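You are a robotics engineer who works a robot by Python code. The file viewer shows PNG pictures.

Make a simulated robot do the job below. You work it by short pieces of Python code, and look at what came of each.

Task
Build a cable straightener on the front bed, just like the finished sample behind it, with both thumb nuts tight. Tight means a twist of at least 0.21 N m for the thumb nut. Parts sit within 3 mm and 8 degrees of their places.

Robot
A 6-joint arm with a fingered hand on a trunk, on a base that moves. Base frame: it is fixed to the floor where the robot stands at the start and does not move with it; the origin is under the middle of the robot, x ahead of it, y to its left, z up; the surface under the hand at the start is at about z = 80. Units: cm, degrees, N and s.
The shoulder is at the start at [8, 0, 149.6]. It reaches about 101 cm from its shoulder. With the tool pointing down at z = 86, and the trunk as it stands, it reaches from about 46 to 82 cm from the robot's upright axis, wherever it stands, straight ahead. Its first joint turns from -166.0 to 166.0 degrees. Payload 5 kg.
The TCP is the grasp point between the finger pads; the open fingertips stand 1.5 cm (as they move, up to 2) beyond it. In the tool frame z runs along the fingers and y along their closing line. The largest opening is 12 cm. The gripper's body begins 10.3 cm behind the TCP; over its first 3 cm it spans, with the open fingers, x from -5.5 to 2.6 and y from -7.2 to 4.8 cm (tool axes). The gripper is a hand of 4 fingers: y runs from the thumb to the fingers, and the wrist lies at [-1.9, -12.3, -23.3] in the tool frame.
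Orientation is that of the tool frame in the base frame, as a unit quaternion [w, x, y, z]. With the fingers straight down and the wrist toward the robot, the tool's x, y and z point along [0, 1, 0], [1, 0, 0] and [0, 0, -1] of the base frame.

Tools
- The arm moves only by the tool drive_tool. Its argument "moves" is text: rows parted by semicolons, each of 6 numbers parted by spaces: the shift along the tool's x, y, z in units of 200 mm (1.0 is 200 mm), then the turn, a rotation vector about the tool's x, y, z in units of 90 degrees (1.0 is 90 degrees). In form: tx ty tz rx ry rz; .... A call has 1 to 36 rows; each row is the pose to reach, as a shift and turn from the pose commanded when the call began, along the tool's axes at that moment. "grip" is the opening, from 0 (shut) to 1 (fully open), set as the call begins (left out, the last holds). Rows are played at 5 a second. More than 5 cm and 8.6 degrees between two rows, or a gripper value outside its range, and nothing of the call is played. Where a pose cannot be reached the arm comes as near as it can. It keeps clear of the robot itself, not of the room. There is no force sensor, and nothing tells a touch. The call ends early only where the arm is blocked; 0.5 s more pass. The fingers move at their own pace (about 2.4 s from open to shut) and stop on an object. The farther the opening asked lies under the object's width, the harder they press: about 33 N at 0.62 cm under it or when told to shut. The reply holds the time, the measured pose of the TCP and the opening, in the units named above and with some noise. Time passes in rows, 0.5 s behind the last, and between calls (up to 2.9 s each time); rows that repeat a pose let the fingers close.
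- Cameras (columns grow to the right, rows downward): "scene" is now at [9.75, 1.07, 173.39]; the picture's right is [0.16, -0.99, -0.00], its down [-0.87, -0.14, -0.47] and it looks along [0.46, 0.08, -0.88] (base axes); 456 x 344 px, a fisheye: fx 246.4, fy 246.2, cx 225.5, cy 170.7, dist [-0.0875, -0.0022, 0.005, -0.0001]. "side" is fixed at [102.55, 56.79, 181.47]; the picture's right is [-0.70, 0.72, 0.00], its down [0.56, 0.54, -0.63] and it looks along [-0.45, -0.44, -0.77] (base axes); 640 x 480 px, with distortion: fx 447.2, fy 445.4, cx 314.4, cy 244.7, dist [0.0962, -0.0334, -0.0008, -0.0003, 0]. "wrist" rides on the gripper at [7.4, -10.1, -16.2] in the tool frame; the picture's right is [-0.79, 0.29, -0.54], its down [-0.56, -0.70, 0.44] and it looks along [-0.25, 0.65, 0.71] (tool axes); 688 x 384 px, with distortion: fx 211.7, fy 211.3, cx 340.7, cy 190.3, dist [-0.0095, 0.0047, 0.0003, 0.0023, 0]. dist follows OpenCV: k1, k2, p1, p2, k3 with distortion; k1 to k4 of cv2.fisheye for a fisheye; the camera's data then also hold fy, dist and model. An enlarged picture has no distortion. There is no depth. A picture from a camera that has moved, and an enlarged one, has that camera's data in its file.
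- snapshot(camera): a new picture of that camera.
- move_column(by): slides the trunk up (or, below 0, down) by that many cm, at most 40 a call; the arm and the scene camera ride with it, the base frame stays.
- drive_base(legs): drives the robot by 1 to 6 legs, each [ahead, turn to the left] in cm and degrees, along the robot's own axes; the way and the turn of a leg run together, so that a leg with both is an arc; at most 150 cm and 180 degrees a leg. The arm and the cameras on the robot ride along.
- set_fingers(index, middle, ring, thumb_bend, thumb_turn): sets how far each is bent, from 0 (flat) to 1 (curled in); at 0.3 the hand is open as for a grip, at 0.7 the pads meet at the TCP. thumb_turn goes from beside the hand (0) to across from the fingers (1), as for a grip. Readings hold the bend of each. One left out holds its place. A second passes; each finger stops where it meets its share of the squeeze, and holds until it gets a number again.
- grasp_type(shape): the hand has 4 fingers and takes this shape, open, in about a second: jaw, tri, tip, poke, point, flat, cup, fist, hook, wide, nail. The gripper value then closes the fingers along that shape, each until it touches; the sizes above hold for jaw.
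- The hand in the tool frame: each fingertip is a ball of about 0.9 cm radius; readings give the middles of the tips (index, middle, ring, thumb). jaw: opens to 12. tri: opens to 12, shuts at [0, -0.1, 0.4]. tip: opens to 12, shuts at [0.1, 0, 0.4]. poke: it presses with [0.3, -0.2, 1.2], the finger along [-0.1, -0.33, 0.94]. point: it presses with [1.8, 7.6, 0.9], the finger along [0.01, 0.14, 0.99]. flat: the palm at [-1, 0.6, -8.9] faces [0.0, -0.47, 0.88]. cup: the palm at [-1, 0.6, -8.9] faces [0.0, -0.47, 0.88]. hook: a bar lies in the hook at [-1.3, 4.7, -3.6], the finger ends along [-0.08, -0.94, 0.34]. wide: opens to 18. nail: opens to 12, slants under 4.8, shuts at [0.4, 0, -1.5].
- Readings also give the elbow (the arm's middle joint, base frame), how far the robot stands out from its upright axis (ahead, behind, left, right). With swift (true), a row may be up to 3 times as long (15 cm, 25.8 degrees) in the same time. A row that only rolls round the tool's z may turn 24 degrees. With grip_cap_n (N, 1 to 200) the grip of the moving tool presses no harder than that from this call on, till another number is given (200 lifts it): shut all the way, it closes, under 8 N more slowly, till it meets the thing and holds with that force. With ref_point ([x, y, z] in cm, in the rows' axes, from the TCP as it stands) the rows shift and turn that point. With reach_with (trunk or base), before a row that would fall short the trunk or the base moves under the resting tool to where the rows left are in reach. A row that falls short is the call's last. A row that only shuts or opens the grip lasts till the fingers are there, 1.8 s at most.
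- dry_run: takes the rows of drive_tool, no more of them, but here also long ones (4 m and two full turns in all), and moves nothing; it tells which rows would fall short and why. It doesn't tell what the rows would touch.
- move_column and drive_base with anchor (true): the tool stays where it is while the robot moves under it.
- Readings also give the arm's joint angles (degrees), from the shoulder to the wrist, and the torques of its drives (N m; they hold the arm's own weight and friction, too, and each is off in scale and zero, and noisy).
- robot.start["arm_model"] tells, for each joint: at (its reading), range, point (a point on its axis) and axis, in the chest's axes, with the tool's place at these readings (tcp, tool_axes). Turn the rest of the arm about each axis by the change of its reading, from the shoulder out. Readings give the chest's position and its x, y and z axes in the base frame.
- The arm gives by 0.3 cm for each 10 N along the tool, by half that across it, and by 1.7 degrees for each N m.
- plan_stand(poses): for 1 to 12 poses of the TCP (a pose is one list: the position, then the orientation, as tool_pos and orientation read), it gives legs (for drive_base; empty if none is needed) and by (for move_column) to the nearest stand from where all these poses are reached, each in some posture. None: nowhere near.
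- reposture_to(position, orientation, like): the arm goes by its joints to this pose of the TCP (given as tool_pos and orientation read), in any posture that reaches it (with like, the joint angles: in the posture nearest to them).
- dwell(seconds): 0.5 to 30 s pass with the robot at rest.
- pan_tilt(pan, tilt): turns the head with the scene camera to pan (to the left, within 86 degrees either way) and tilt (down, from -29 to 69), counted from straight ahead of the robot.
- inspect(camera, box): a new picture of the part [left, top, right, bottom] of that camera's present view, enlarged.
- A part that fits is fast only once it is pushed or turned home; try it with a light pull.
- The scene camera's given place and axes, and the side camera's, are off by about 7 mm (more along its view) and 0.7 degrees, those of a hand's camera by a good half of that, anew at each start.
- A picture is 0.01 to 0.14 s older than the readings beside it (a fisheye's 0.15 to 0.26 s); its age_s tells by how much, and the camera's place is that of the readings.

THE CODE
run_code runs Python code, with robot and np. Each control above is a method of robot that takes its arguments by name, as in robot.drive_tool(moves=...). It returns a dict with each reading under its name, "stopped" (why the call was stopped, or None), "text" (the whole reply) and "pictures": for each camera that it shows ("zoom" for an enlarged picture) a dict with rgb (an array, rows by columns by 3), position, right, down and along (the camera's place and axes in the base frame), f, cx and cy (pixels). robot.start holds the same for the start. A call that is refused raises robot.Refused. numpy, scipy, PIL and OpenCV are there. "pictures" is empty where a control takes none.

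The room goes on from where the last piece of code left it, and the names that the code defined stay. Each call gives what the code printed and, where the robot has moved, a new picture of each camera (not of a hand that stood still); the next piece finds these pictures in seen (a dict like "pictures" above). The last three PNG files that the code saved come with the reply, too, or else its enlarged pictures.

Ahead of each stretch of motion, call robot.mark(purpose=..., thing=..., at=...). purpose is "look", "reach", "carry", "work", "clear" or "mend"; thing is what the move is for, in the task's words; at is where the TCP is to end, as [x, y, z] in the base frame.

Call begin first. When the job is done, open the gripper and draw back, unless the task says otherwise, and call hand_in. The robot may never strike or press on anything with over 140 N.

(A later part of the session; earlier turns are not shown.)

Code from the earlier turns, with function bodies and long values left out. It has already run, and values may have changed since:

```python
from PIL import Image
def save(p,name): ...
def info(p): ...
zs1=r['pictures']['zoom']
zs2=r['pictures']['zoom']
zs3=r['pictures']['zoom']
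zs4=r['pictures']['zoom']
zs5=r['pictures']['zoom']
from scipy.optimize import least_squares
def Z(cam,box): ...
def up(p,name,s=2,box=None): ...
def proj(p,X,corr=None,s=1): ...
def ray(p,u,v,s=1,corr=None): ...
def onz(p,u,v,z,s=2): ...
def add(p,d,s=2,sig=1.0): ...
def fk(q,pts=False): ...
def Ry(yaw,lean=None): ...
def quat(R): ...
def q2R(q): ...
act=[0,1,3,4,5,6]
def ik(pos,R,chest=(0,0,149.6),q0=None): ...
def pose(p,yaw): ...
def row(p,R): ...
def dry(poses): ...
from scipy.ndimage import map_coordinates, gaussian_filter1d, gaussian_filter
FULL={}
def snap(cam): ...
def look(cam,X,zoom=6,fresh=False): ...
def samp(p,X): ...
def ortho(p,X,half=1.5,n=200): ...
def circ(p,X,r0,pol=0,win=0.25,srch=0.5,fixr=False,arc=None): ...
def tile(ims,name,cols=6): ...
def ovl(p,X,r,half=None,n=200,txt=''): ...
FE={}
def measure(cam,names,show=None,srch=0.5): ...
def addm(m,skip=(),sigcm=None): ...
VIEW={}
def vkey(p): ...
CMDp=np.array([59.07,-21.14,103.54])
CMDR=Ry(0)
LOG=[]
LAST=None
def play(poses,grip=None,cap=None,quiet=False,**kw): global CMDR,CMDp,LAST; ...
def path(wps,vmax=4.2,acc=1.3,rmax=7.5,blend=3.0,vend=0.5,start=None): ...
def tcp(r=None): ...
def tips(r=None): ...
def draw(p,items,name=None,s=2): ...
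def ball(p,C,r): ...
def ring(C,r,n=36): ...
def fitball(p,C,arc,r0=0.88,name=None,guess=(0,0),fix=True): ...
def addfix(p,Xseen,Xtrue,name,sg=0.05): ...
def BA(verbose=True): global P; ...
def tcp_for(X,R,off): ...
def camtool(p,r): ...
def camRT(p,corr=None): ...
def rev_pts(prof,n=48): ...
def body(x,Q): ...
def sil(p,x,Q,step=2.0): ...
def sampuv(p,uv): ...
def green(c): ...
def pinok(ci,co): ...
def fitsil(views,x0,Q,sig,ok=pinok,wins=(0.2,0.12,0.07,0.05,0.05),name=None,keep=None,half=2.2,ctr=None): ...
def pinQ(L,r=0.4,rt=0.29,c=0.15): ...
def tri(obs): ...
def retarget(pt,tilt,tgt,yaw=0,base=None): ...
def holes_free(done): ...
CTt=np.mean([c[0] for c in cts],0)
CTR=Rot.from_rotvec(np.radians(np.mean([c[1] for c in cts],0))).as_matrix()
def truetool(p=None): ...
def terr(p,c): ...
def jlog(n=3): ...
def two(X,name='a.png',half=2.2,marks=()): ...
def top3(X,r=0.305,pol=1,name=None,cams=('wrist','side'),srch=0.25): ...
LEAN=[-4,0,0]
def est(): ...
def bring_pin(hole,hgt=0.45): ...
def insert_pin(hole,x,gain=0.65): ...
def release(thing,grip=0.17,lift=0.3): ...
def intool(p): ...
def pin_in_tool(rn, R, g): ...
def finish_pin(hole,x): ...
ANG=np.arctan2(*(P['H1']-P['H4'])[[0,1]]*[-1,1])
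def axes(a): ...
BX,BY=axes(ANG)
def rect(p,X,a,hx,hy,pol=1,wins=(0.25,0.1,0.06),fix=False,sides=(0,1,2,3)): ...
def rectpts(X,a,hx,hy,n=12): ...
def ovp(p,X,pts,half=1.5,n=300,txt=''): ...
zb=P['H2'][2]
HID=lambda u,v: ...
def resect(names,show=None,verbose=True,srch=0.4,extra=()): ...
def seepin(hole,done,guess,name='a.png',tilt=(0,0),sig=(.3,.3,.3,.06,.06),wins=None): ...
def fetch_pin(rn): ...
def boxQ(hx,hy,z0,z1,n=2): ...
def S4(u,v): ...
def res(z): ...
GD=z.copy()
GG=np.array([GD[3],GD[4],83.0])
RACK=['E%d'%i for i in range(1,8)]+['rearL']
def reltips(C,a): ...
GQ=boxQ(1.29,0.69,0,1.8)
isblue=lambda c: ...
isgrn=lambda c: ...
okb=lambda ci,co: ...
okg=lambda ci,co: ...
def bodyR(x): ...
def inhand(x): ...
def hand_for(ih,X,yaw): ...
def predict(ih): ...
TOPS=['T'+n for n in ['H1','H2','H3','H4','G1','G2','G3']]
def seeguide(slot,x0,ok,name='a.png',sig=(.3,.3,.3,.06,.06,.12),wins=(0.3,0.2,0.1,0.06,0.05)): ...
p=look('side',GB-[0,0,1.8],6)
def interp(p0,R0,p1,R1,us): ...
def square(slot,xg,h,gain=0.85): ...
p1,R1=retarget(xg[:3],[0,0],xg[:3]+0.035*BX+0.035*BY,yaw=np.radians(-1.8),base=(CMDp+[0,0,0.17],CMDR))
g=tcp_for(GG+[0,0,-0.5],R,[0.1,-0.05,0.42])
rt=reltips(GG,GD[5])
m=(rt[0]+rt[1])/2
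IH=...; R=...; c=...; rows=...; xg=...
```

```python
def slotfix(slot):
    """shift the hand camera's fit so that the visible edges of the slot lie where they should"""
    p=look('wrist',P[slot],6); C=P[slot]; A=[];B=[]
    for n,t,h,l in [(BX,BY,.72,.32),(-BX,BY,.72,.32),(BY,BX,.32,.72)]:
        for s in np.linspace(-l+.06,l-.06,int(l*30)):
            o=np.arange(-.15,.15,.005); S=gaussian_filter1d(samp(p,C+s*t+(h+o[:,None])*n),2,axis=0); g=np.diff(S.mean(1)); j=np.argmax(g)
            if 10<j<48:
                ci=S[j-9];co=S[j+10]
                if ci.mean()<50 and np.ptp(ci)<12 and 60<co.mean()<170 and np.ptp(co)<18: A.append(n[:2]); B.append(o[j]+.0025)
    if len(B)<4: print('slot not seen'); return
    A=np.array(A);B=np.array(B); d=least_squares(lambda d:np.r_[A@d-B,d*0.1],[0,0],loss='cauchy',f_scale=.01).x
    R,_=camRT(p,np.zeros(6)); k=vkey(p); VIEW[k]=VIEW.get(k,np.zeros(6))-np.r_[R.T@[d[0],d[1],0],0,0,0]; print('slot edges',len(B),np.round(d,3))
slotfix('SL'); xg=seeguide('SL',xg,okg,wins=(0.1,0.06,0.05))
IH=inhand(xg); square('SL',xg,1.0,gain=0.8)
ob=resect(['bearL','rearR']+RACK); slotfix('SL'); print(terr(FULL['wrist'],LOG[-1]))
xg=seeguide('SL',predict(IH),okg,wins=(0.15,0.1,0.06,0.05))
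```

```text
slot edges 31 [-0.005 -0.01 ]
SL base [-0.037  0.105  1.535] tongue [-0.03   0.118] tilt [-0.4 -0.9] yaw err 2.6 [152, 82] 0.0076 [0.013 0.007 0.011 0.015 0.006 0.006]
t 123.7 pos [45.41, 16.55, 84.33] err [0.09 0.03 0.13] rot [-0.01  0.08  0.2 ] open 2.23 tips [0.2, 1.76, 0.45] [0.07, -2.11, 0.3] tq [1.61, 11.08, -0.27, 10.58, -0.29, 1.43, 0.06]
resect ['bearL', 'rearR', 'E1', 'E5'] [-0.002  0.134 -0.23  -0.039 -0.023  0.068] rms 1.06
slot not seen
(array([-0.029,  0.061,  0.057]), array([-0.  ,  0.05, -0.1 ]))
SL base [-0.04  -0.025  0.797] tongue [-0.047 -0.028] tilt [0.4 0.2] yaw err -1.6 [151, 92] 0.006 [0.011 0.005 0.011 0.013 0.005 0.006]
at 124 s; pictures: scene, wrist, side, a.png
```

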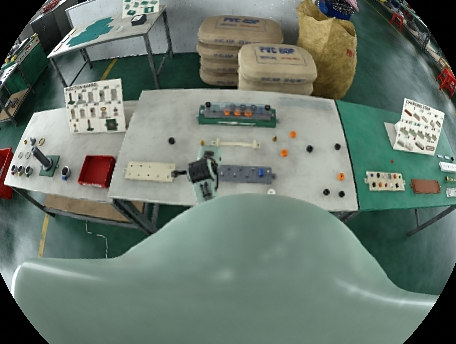

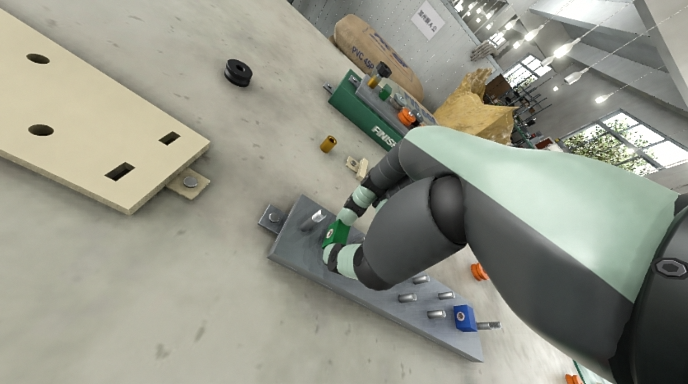

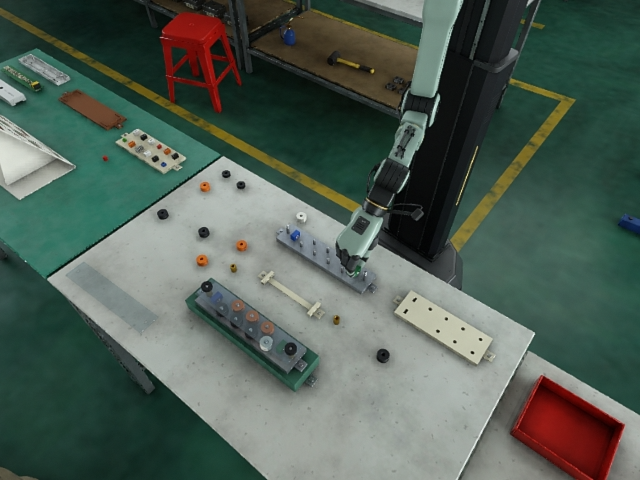

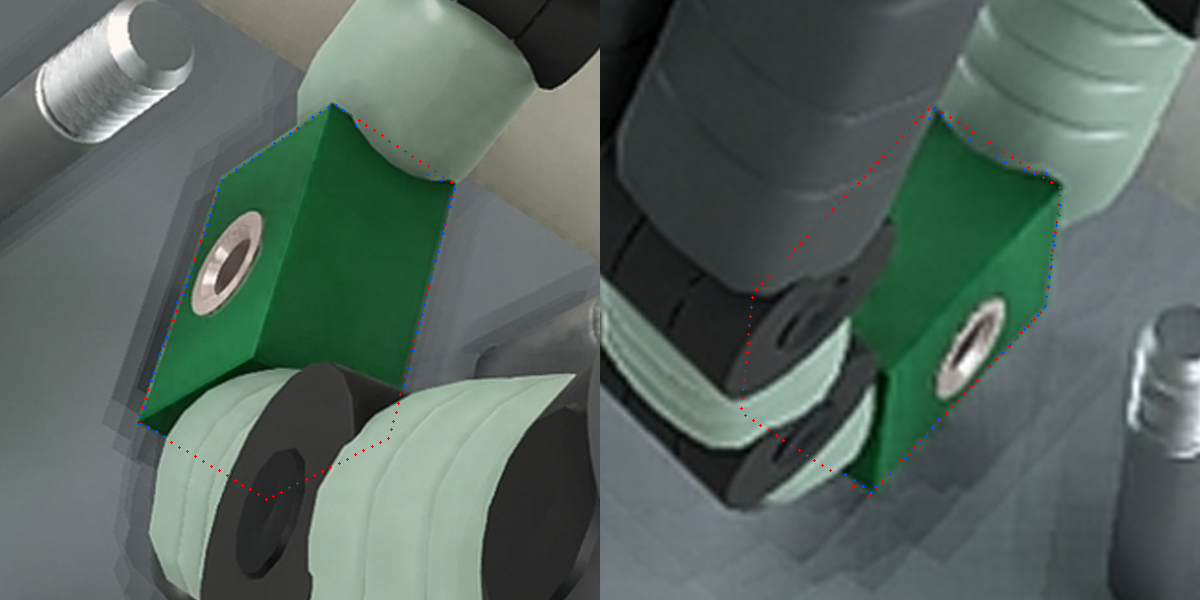

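```python
robot.mark(purpose='work',thing='push the green guide into its slot',at=(CMDp-[0,0,0.8]).round(2).tolist())
IH=inhand(xg)
p1,R1=retarget(xg[:3],[0,0],xg[:3]+0.03*BX+0.015*BY,yaw=np.radians(1.3))
rows=interp(CMDp.copy(),CMDR,p1,R1,[0.6,1,1,1]); rows=[(p-[0,0,z],R) for (p,R),z in zip(rows,[0,0.08,0.25,0.45])]
play(rows)
ob=resect(['bearL','rearR']+RACK); print(terr(FULL['wrist'],LOG[-1]))
xg=seeguide('SL',predict(IH),okg,wins=(0.15,0.1,0.06,0.05))
if xg[2]-P['SL'][2]<0.6:
    IH=inhand(xg); c=CMDp.copy(); hh=xg[2]-P['SL'][2]
    play([(c+[0,0,-z],CMDR) for z in [0.25,hh+0.1,hh+0.4]])
    ob=resect(['bearL','rearR']+RACK); print(terr(FULL['wrist'],LOG[-1]))
    xg=seeguide('SL',predict(IH),okg,wins=(0.15,0.1,0.06,0.05))
```

```text
t 124.8 pos [45.29, 16.65, 83.85] err [-0.06  0.12  0.1 ] rot [-0.2   0.08 -0.13] open 2.23 tips [0.2, 1.76, 0.45] [0.07, -2.11, 0.3] tq [0.16, 11.61, -0.99, 11.55, -0.22, 1.66, 0.28]
resect ['bearL', 'rearR', 'E1', 'E5'] [ 0.104 -0.014  0.016 -0.027  0.01   0.095] rms 0.99
(array([-0.005,  0.077,  0.162]), array([-0.04,  0.03, -0.4 ]))
SL base [0.012 0.015 0.451] tongue [0.    0.017] tilt [ 0.8 -0.1] yaw err -0.8 [151, 74] 0.0073 [0.012 0.006 0.01  0.014 0.006 0.005]
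t 125.7 pos [45.28, 16.67, 83.33] err [-0.07  0.14  0.43] rot [ 0.05 -0.15 -0.2 ] open 2.23 tips [0.2, 1.76, 0.45] [0.07, -2.11, 0.3] tq [0.44, 8.82, -1.24, 6.88, 0.04, 0.75, 0.12]
resect ['bearL', 'rearR', 'E1', 'E5'] [-0.023  0.032 -0.139 -0.037 -0.022  0.136] rms 1.55
(array([0.011, 0.056, 0.529]), array([ 0.01, -0.09, -0.29]))
SL base [0.001 0.009 0.044] tongue [-0.019  0.008] tilt [1.4 0.1] yaw err -0.5 [154, 81] 0.0071 [0.012 0.005 0.009 0.013 0.005 0.005]
at 126 s; pictures: scene, wrist, side, a.png
```

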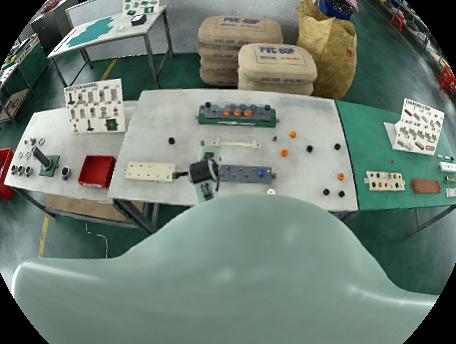

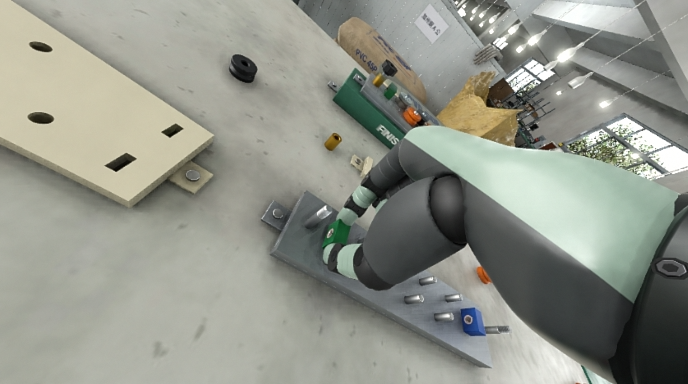

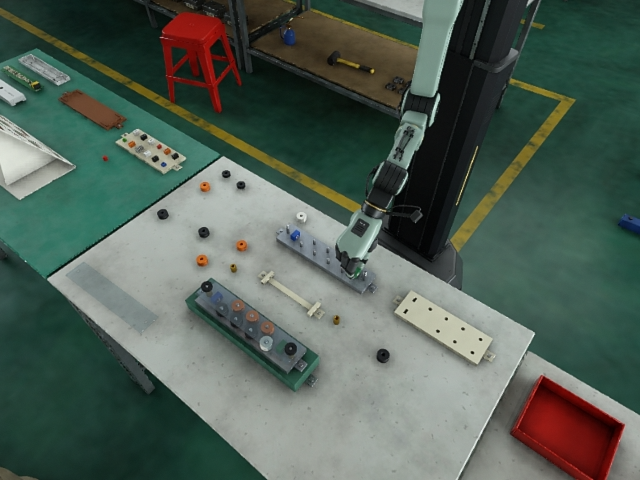

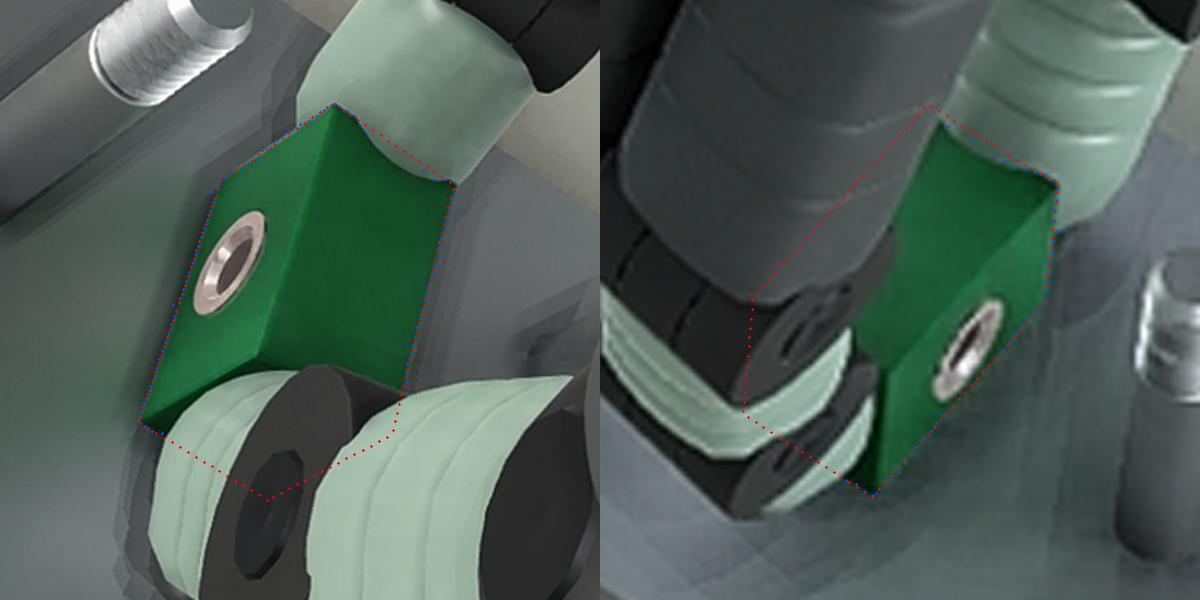

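```python
for n in ['O1','O2','O3','K1','K2','W','spL','spR','N1','N2','studL','studR','bearL']: print(n,np.round(P[n],3))
snap('side'); snap('scene'); ims=[]
P['K3']=onz(zs3,120,202,81.6,1); FE['K3']=(1.48,0)
for n in ['O1','O2','O3','K1','K2','K3','W']:
    X=P[n].copy(); X[2]=81.6; p=look('side',X); Y,r,e=circ(p,X,1.48,0,srch=0.4); Y2,r2,e2=circ(p,Y,0.53,0,srch=0.1,arc=None); print(n,np.round(Y,3),round(r,3),round(e,3),np.round(Y2-Y,2),round(r2,3)); ims.append(ovl(p,Y,r,half=2,txt=n)); P[n]=Y
for n in ['spL','spR']:
    X=P[n].copy(); p=look('side',X); Y,r,e=circ(p,X,0.78,0,srch=0.2); print(n,np.round(Y,3),round(r,3),round(e,3)); ims.append(ovl(p,Y,r,half=2,txt=n))
tile(ims,'a.png',5)
p=look('wrist',P['spL']-[0,0,1],6); up(p,'b.png')
p=look('wrist',P['studL']-[0,0,1],6); up(p,'c.png')
```

```text
O1 [ 70.717 -17.603  81.601]
O2 [ 59.697 -13.719  81.6  ]
O3 [ 51.961 -40.609  81.604]
K1 [58.438 36.471 81.611]
K2 [ 64.015 -25.536  81.606]
W [40.098 -9.141 81.604]
spL [59.05  22.172 82.098]
spR [66.487 -9.139 82.098]
N1 [ 43.85  -39.824  82.   ]
N2 [ 43.894 -32.393  82.   ]
studL [45.093 19.584 85.298]
studR [47.662 -7.073 85.298]
bearL [44.814 22.363 80.606]
Traceback (most recent call last):
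  File "code65", line 4, in <module>
    P['K3']=onz(zs3,120,202,81.6,1); FE['K3']=(1.48,0)
            ~~~^^^^^^^^^^^^^^^^^^^^
  File "code9", line 26, in onz
    t,d=ray(p,u,v,s); return t+d*(z-t[2])/d[2]
        ~~~^^^^^^^^^
  File "code9", line 23, in ray
    R,t=camRT(p,corr); u=(u+.5)/s-.5; v=(v+.5)/s-.5
        ~~~~~^^^^^^^^
  File "code27", line 6, in camRT
    c=(CORR[p['cam']]+VIEW.get(vkey(p),0)) if corr is None else corr
            ~^^^^^^^
KeyError: 'cam'
at 126 s; pictures: none, as the robot has not moved
```

```python
for q in (zs1,zs2,zs3,zs4,zs5): q['cam']='side'
ims=[]
P['K3']=onz(zs3,120,202,81.6,1); FE['K3']=(1.48,0)
for n in ['O1','O2','O3','K1','K2','K3','W']:
    X=P[n].copy(); X[2]=81.6; p=look('side',X); Y,r,e=circ(p,X,1.48,0,srch=0.4); print(n,np.round(Y,3),round(r,3),round(e,3)); ims.append(ovl(p,Y,r,half=2,txt=n)); P[n]=Y
for n in ['spL','spR']:
    X=P[n].copy(); p=look('side',X); Y,r,e=circ(p,X,0.78,0,srch=0.2); print(n,np.round(Y,3),round(r,3),round(e,3)); ims.append(ovl(p,Y,r,half=2,txt=n))
tile(ims,'a.png',5)
p=look('wrist',P['spL']-[0,0,1],6); up(p,'b.png')
p=look('wrist',P['studL']-[0,0,1],6); up(p,'c.png')
```

```text
O1 [ 70.733 -17.603  81.6  ] 1.487 0.006
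O2 [ 59.708 -13.697  81.6  ] 1.487 0.01
O3 [ 51.96  -40.612  81.6  ] 1.49 0.006
K1 [58.419 36.459 81.6  ] 1.453 0.007
K2 [ 64.017 -25.544  81.6  ] 1.489 0.006
K3 [ 68.022 -40.134  81.6  ] 1.49 0.007
W [40.101 -9.145 81.6  ] 1.497 0.009
spL [59.038 22.19  82.098] 0.796 0.004
spR [66.527 -9.111 82.098] 0.798 0.005
at 126 s; pictures: a.png, b.png, c.png
```

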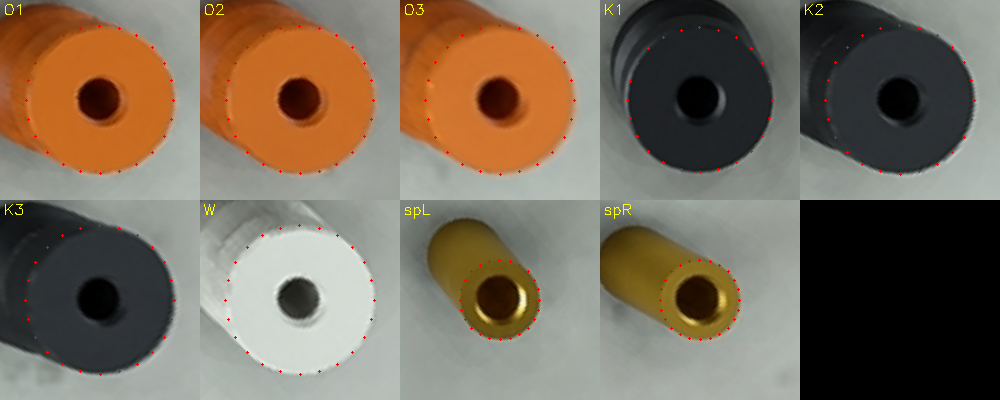

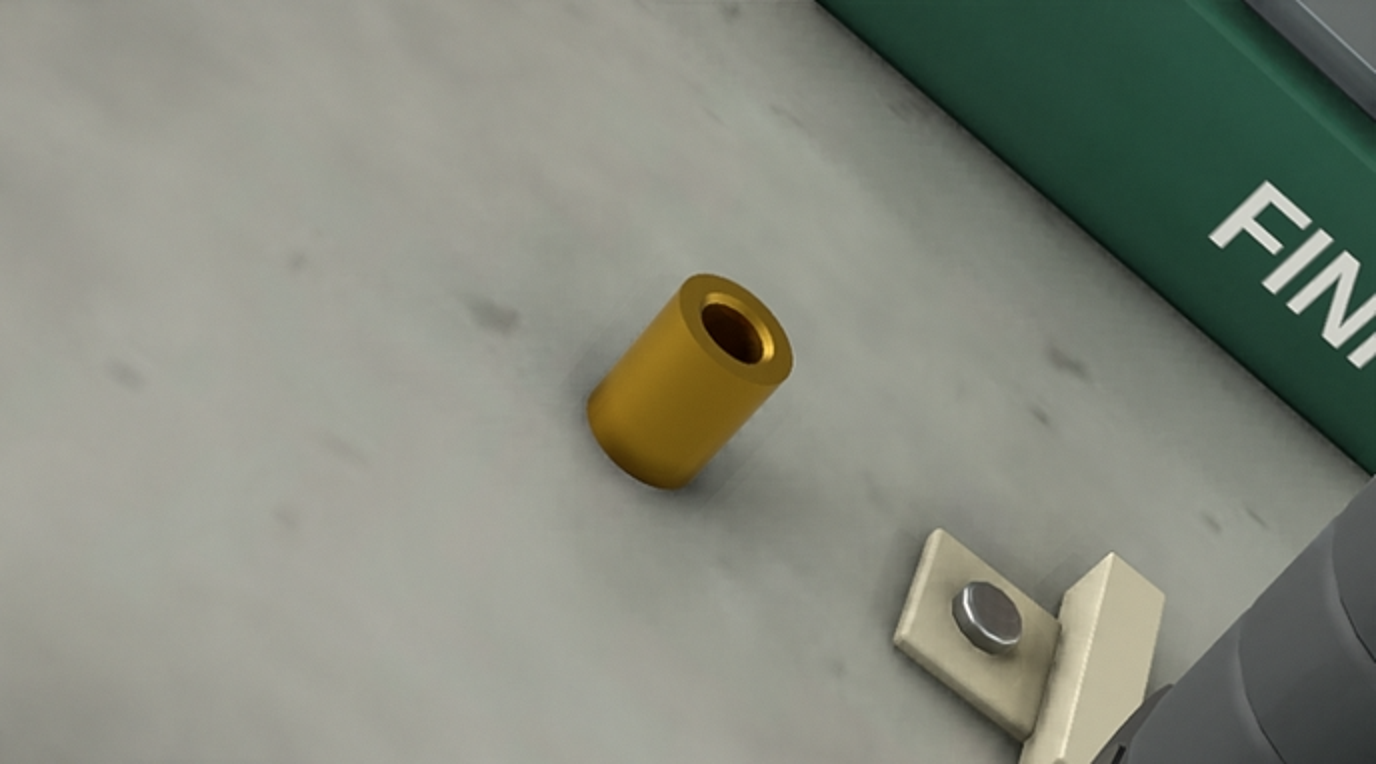

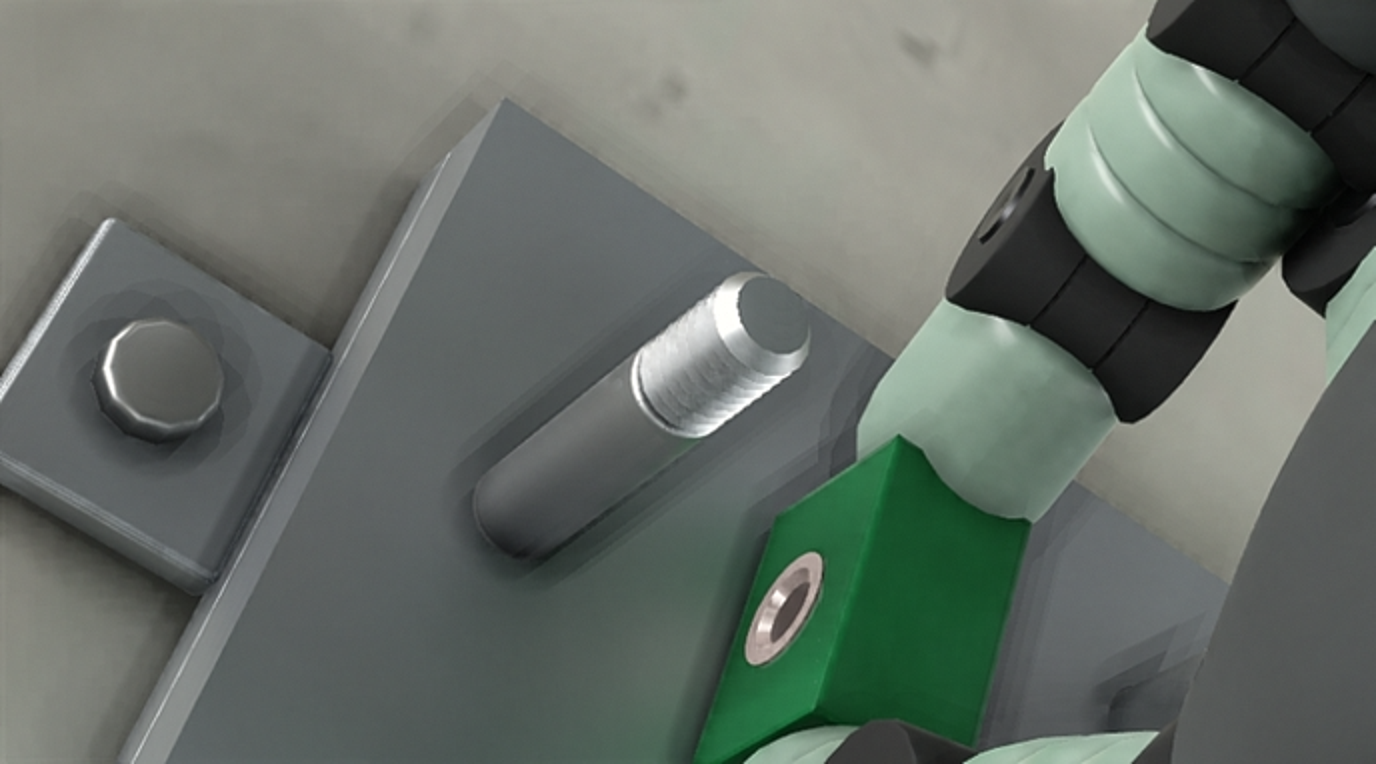

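```python
SLOTS=[]; LN=[-3,0,0]; B2=np.array([0.02,0.06,0.13])
SPQ=rev_pts([(0.78,0),(0.8,0.03),(0.8,2.02),(0.78,2.05)]); ROQ=rev_pts([(1.46,0),(1.5,0.04),(1.5,1.51),(1.46,1.55)],72)
isbrass=lambda c:(c[...,0]>1.7*c[...,2]+8)&(c[...,1]>1.3*c[...,2]+5)
isor=lambda c:(c[...,0]>1.45*c[...,1])&(c[...,0]>70)
isblk=lambda c:(c.max(-1)<72)
iswh=lambda c:(c.min(-1)>135)&~green(c)
def mk(f): return lambda ci,co:f(ci)&~f(co)
KIND={'s':(SPQ,2.05,0.8,mk(isbrass)),'O':(ROQ,1.55,1.49,mk(isor)),'K':(ROQ,1.55,1.49,mk(isblk)),'W':(ROQ,1.55,1.49,lambda ci,co:iswh(ci))}
def check(rows,ch=None):
    q=np.array(LAST['joint angles'],float); ch=LAST['chest position']; worst=0; Qs=[]
    for p,R in rows:
        q,e,el=ik(p,R,ch,q); worst=max(worst,e); Qs.append(q.copy())
    Qs=np.array(Qs); return round(worst,2),np.round(Qs.min(0)[act]),np.round(Qs.max(0)[act])
def fetch_round(n,thing,yaw,below,grip,via=(),zt=88.0,cap=14,tol=0.22):
    global IH
    Q,H,r,ok=KIND[n[0]]; R=Ry(yaw,LN); g=tcp_for(P[n]-[0,0,below],R,[0.09,-0.05,0.42]); c=g-B2
    robot.mark(purpose='reach',thing=thing,at=g.round(2).tolist())
    w=[(np.array([CMDp[0],CMDp[1],zt]),CMDR)]+list(via)+[(np.array([c[0],c[1],c[2]+4.5]),R),(c,R)]
    rows=path(w,blend=2.6,vend=0.2,acc=0.9); ck=check(rows)
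    if ck[0]>0.05: print('unreachable',ck); raise RuntimeError
    play(rows,grip=grip,quiet=True)
    p=look('wrist',P[n]); q=dict(p); q['position']=g+R@CTt; q['right'],q['down'],q['along']=(R@CTR).T
    X,rr,e=circ(q,P[n],r,0,srch=0.45); d=R.T@(X-P[n]); Image.fromarray(ovl(q,X,rr,half=2.4,n=300)).save('d.png')
    print(n,'seen off',np.round(d,2),round(rr,3),round(e,3),'hand off',np.round(R.T@(est()[0]-g),2),'open',LAST['opening'])
    if abs(d[0])>0.5 or abs(d[1])>0.5: raise RuntimeError('off')
    if abs(d[0])>tol and e<0.02: play([(CMDp+R@[d[0]*0.6,0,0],R)],quiet=True); print(' corrected')
    play([(CMDp,CMDR)],grip=0,cap=cap)
    pw=look('wrist',P[n]-[0,0,H/2],6); t_,R_=est()
    x,sd,nn,e=fitsil([pw],[*(P[n]-[0,0,H]),0,0],Q,[.3,.3,.06,.02,.02],ok=ok,name='b.png',wins=(0.3,0.2,0.1,0.06,0.05),half=2.4)
    IH=inhand(np.r_[x,0]); print('in hand',np.round(IH[0],2),np.round(np.degrees(x[3:]),1),nn,round(e,4))
def see_round(k,tgt,feats,name='a.png',x0=None,wins=(0.3,0.2,0.1,0.06,0.05)):
    Q,H,r,ok=KIND[k]
    if feats is not None: resect(feats,show='c.png')
    if x0 is None:
        t_,R_=truetool(); a=R_@IH[1][:,2]; x0=[*(t_+R_@IH[0]),a[0],a[1]]
    C=np.array(x0[:3])+[0,0,H/2]; pw=look('wrist',C,6); ps=look('side',C,6)
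    x,sd,n,e=fitsil([pw,ps],x0,Q,[.3,.3,.3,.06,.06],ok=ok,name=name,wins=wins,half=2.6)
    print('base rel. target',np.round(x[:3]-tgt,3),'tilt',np.round(np.degrees(x[3:]),1),n,round(e,4),np.round(sd[:3],3),'hand err',terr(FULL['wrist'],LOG[-1])[0]); return x
def bring_round(k,thing,top,seat,yaw,hgt=0.45,zt=None,via=()):
    R=Ry(yaw,LN); h=top+[0,0,hgt]-R@IH[0]-B2
    robot.mark(purpose='carry',thing=thing,at=(h+B2-[0,0,top[2]+hgt-seat]).round(2).tolist())
    zt=zt or h[2]+2.2; c=CMDp.copy()
    w=[(np.array([c[0],c[1],min(zt,c[2]+5)]),CMDR)]+list(via)+[(np.array([h[0],h[1],zt]),R),(h,R)]
    rows=path(w,blend=2.6,vend=0.2,acc=0.9); ck=check(rows)
    if ck[0]>0.05: print('unreachable',ck); raise RuntimeError
    play(rows+[rows[-1]]); return rows
release('green guide',grip=0.29,lift=0.4)
fetch_round('spL','left spacer',10,0.6,0.24)
mid=(np.array([52.5,21,88.6]),Ry(3,LN))
bring_round('s','spacer onto the left stud',P['studL'],zb,-5,via=[mid],zt=89.3)
x=see_round('s',P['studL'],['bearL','rearR','restL']+RACK)
```

```text
spL seen off [ 0.05 -0.15 -0.01] 0.787 0.0 hand off [ 0.07  0.01 -0.11] open 2.82
t 130.8 pos [59.05, 22.19, 82.05] err [-0.02  0.16  0.26] rot [-0.   -0.17  0.06] open 1.28 tips [0.33, 1.43, 0.34] [-0.18, -1.33, 0.27] tq [1.08, 19.61, -0.83, 10.93, -0.08, 1.6, 0.05]
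in hand [-0.03  0.13  1.91] [-0.4 -0.4] [102] 0.0017
t 133.2 pos [44.8, 19.64, 87.87] err [-0.05  0.07  0.35] rot [-0.12  0.    0.13] open 1.24 tips [0.27, 1.53, 0.45] [-0.01, -1.39, 0.26] tq [0.94, 12.37, -1.17, 10.99, -0.6, 1.25, 0.08]
resect ['bearL', 'rearR', 'E1', 'E5'] [ 0.048 -0.031  0.086 -0.029  0.02   0.073] rms 0.99
base rel. target [-0.1    0.085  0.593] tilt [-0.1  0.1] [99, 71] 0.0068 [0.012 0.007 0.009] hand err [-0.081  0.073  0.265]
at 133 s; pictures: scene, wrist, side, b.png, c.png, a.png
```

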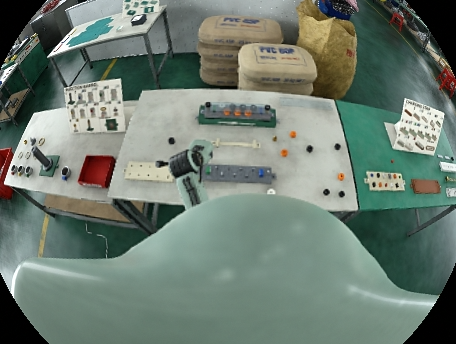

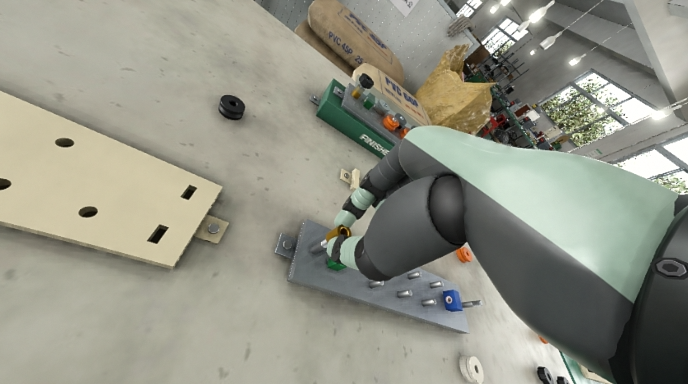

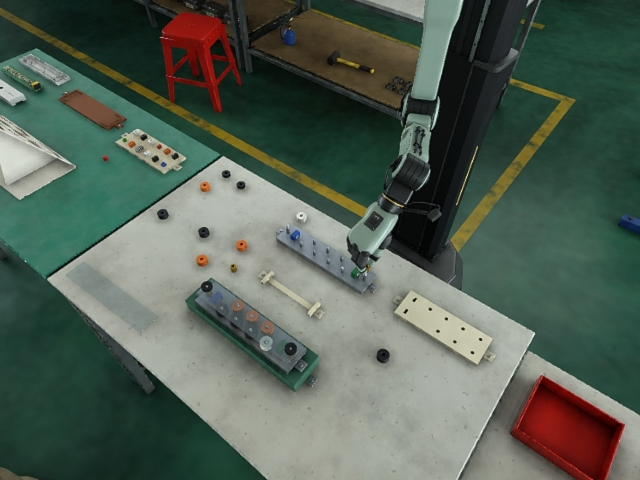

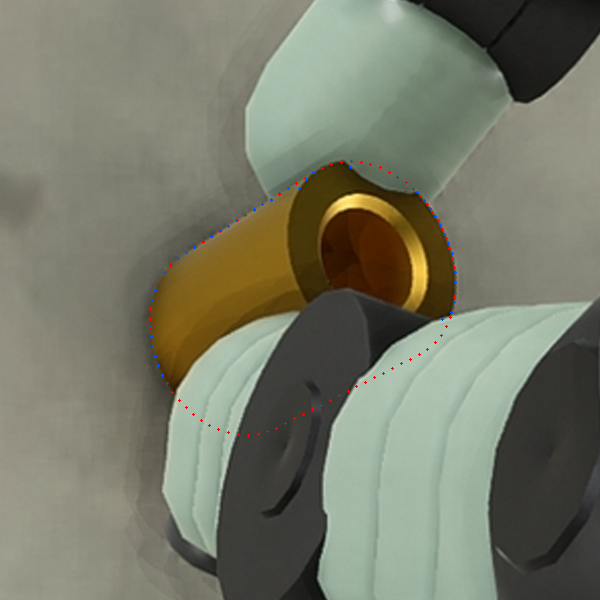

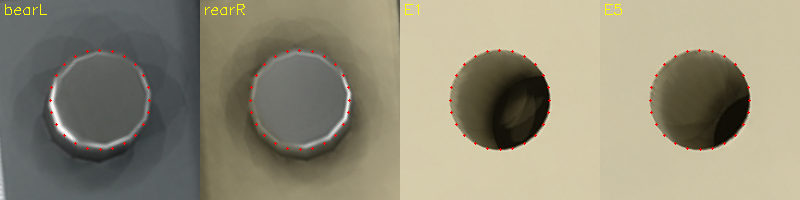

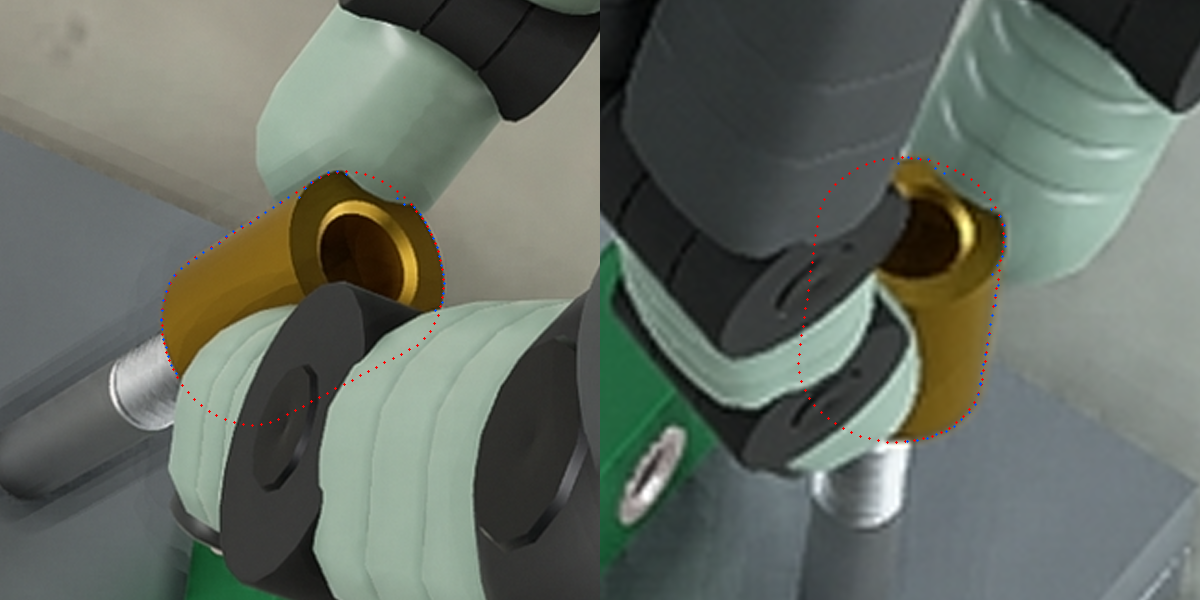

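```python
def lower_round(k,top,seat,x,feats,thing,gain=0.7,press=0.12):
    global IH
    IH=inhand(np.r_[x,0]); d=x[:3]-top; c=CMDp-np.array([d[0],d[1],0])*gain; R=CMDR; h=d[2]; tot=top[2]-seat
    robot.mark(purpose='carry',thing=thing,at=(c-[0,0,h+tot]).round(2).tolist())
    zs=([0.2] if h>0.35 else [])+[min(h,0.0),-0.3,-0.6]
    play([(c+[0,0,z-h],R) for z in zs],quiet=True)
    resect(feats,verbose=False); x=see_round(k,top,None,name='b.png',wins=(0.15,0.1,0.06,0.05)); dep=top[2]-x[2]; print(' depth',round(dep,2),LAST['joint torques'])
    if dep<0.33: return False,x
    IH=inhand(np.r_[x,0]); d=x[:3]-top; 
    rows=path([(CMDp-[0,0,tot-max(dep,0.5)+press],R)],vmax=0.9,acc=0.4,vend=0.25); play(rows,quiet=True)
    resect(feats,verbose=False); x=see_round(k,np.array([top[0],top[1],seat]),None,name='a.png',wins=(0.15,0.1,0.06,0.05)); print(' gap',round(x[2]-seat,2),LAST['joint torques'])
    return x[2]-seat<0.2,x
FL=['bearL','rearR','restL']+RACK
ok,x=lower_round('s',P['studL'],zb,x,FL,'spacer onto the left stud'); print(ok)
```

```text
base rel. target [ 0.04   0.051 -0.75 ] tilt [-0.3  0.8] [94, 79] 0.0106 [0.013 0.007 0.011] hand err [-0.022  0.072  0.137]
 depth 0.75 [0.5, 11.27, -0.63, 11.26, -0.66, 1.42, 0.13]
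base rel. target [ 0.037  0.046 -0.028] tilt [-0.2  0.1] [72, 57] 0.0056 [0.013 0.009 0.014] hand err [-0.012  0.035  0.191]
 gap -0.03 [1.1, 10.73, -0.41, 10.45, -0.44, 1.31, 0.15]
True
at 136 s; pictures: scene, wrist, side, b.png, a.png
```

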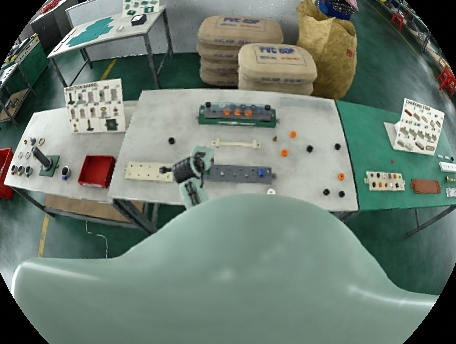

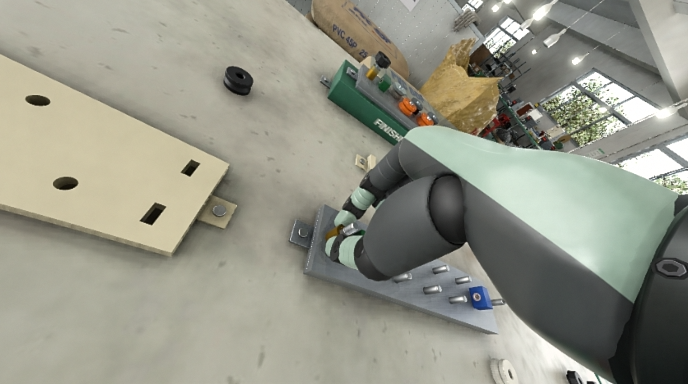

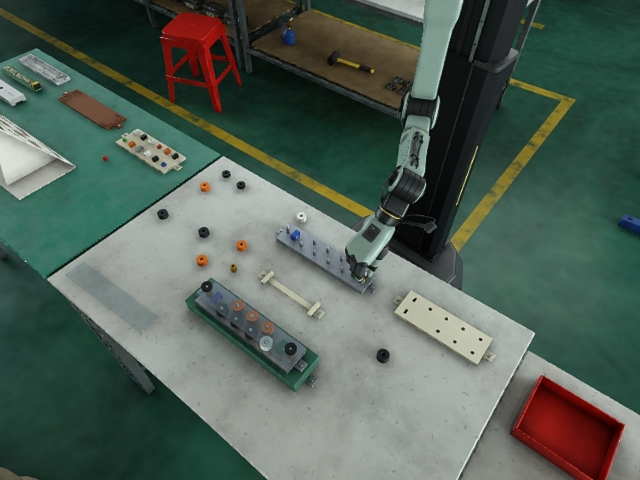

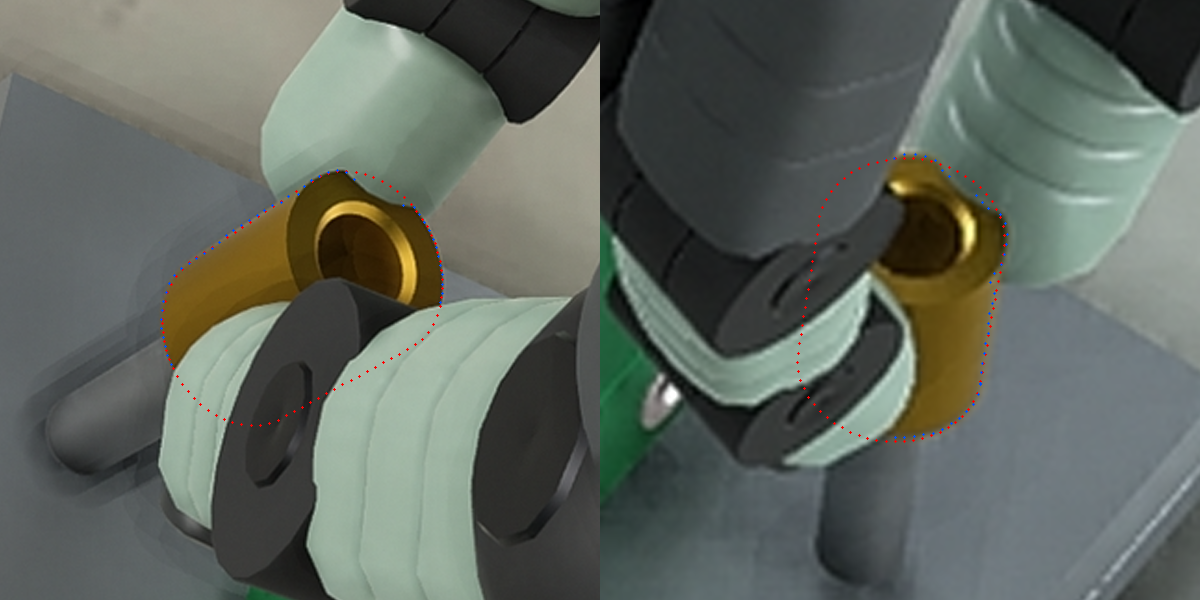

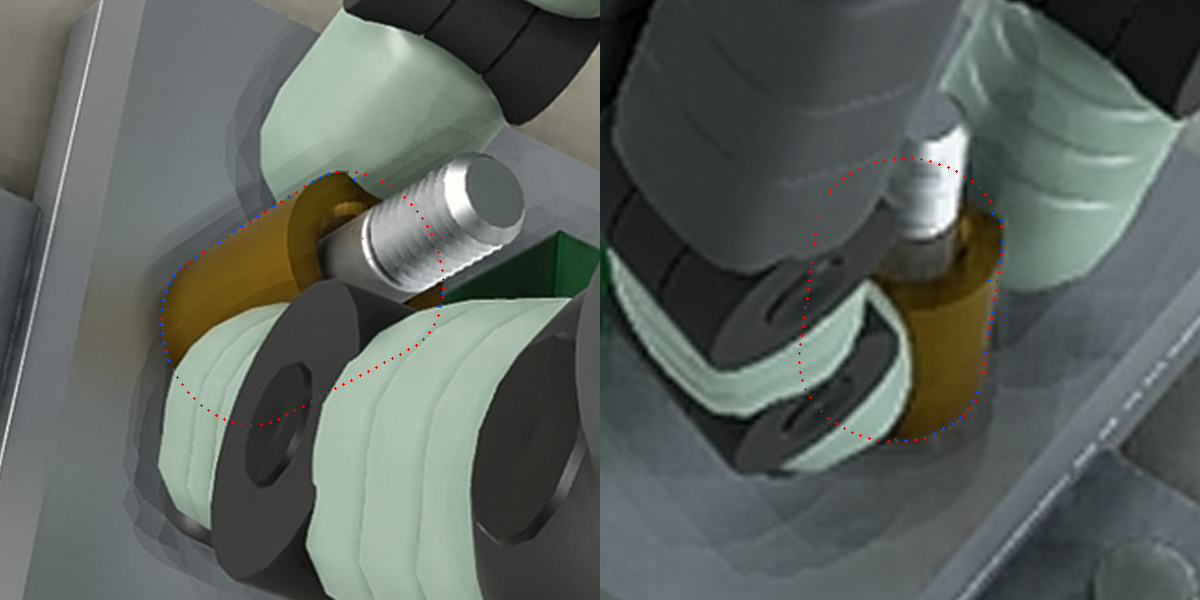

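```python
B2=np.array([0.0,0.06,0.18]); FE['studL']=(0.28,1); FE['studR']=(0.28,1)
release('left spacer',grip=0.35,lift=0.1)
fetch_round('K1','black roller',15,0.38,0.35,zt=88.5,via=[(np.array([52,28,88.5]),Ry(8,LN))])
bring_round('K','black roller onto its pin',P['TH2'],zb,0,via=[(np.array([52.5,20,87.6]),Ry(6,LN))])
FT=list(TOPS); FB=['bearL','rearR','restL','restR','studL']
x=see_round('K',P['TH2'],FB+['TH1','TG1'])
```

```text
K1 seen off [0.15 0.06 0.  ] 1.434 0.005 hand off [-0.07  0.04  0.07] open 4.27
t 141.9 pos [58.49, 36.13, 81.69] err [ 0.02 -0.19  0.23] rot [-0.02  0.3  -0.04] open 2.36 tips [0.04, 1.85, 0.47] [-0.06, -2.35, 0.35] tq [0.82, 21.16, -1.01, 9.75, -0.34, 1.38, 0.03]
in hand [ 0.3  -0.09  1.63] [-0.3  0.2] [149] 0.0036
t 145.7 pos [47.74, 8.56, 85.57] err [0.1  0.14 0.17] rot [-0.25  0.    0.16] open 2.32 tips [0.04, 1.85, 0.47] [-0.06, -2.35, 0.35] tq [0.35, 11.37, -1.09, 10.72, -0.14, 1.5, 0.14]
resect ['bearL', 'rearR', 'restL', 'studL', 'TH1', 'TG1'] [-0.044  0.103  0.058 -0.038  0.006  0.033] rms 0.63
base rel. target [0.12  0.06  0.445] tilt [-0.6  0.2] [161, 138] 0.0048 [0.009 0.008 0.006] hand err [0.103 0.15  0.159]
at 146 s; pictures: scene, wrist, side, b.png, c.png, a.png
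```

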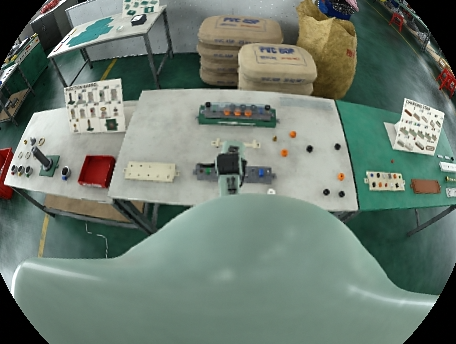

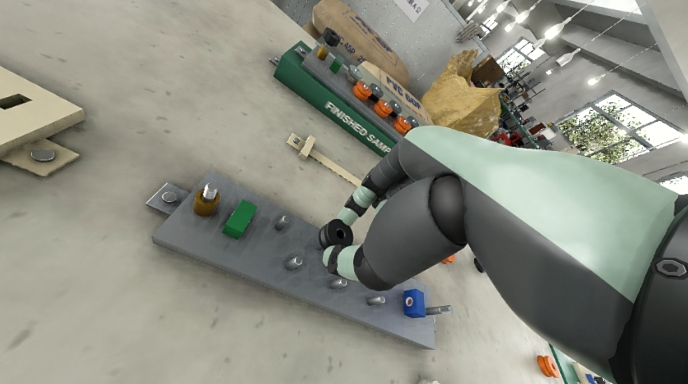

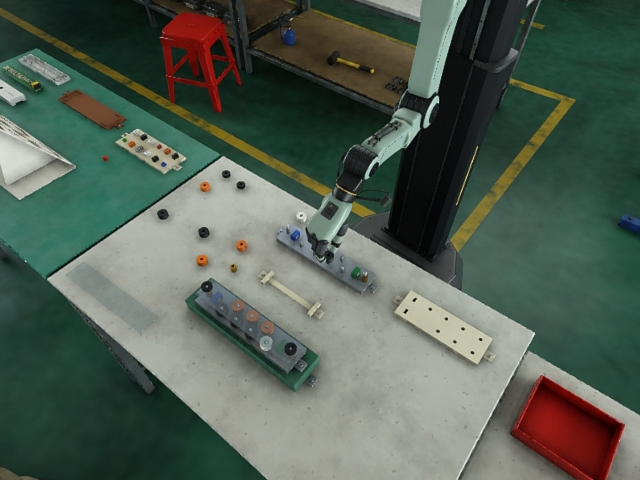

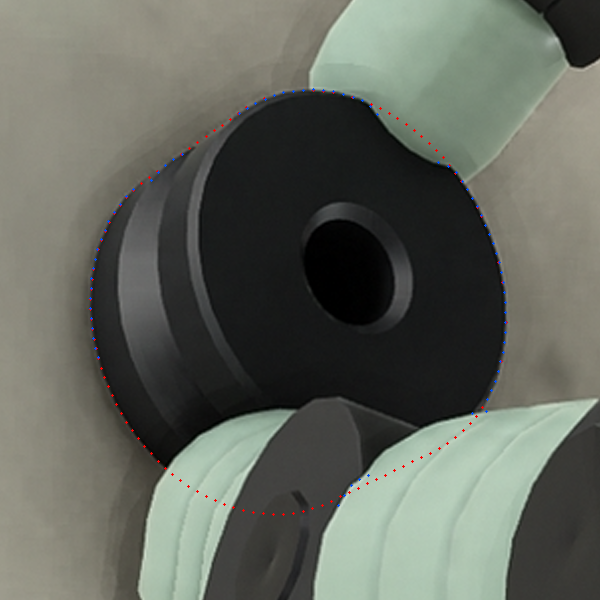

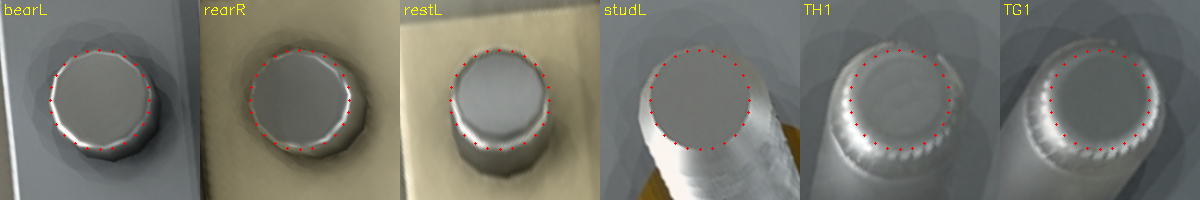

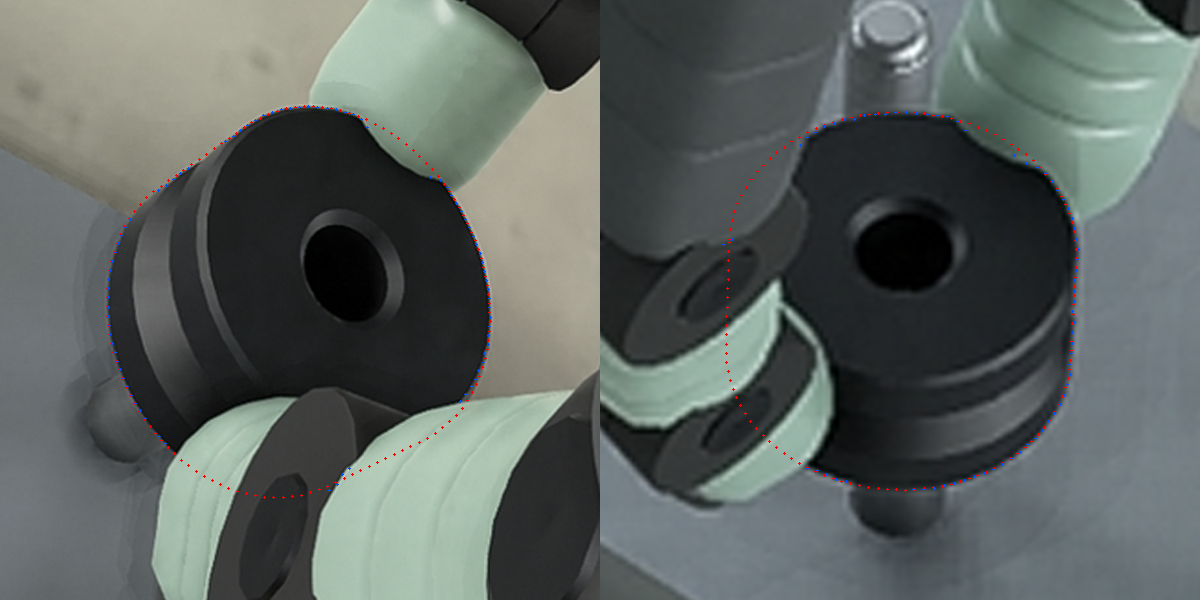

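```python
F2=FB+['TH1','TG1']
ok,x=lower_round('K',P['TH2'],zb,x,F2,'black roller onto its pin'); print(ok)
if ok:
    FT.remove('TH2')
    release('black roller',grip=0.35,lift=0.1)
    fetch_round('W','white roller',-28,0.38,0.35,zt=87.8,via=[(np.array([42,-3,87.8]),Ry(-18,LN))])
    bring_round('W','white roller onto its pin',P['TH1'],zb,2,via=[(np.array([42.2,2,87.6]),Ry(-12,LN))])
    x=see_round('W',P['TH1'],FB+RACK)
```

```text
base rel. target [-0.11  -0.011 -0.766] tilt [-0.1  0.7] [158, 134] 0.0039 [0.009 0.007 0.006] hand err [-0.047  0.142  0.012]
 depth 0.77 [0.84, 11.42, -0.68, 11.09, -0.16, 1.62, 0.11]
base rel. target [-0.066 -0.015  0.003] tilt [-1.  1.] [113, 59] 0.0057 [0.011 0.012 0.009] hand err [-0.036  0.136  0.146]
 gap 0.0 [1.27, 10.38, -0.56, 9.97, -0.04, 1.52, 0.1]
True
W seen off [ 0.07 -0.11 -0.01] 1.483 0.005 hand off [-0.1   0.06 -0.09] open 4.27
t 153.3 pos [40.03, -9.34, 81.75] err [-0.05 -0.04  0.29] rot [ 0.02  0.07 -0.15] open 2.19 tips [0.28, 1.76, 0.44] [0.07, -2.51, 0.37] tq [1.27, 6.72, -0.56, 9.26, -0.28, 1.47, 0.06]
in hand [ 0.2  -0.32  1.61] [-0.7  0.2] [155] 0.0037
t 156.3 pos [47.33, 13.4, 85.51] err [-0.08  0.09  0.12] rot [-0.06  0.24  0.19] open 2.14 tips [0.28, 1.76, 0.44] [0.12, -2.52, 0.47] tq [0.55, 11.2, -0.84, 10.31, -0.18, 1.59, 0.09]
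resect ['bearL', 'rearR', 'restL', 'studL'] [ 0.025 -0.042 -0.089  0.019  0.033  0.014] rms 0.6
base rel. target [-0.017  0.06   0.503] tilt [-0.6 -0.3] [152, 108] 0.004 [0.011 0.007 0.007] hand err [-0.04   0.09   0.221]
at 156 s; pictures: scene, wrist, side, b.png, c.png, a.png
```

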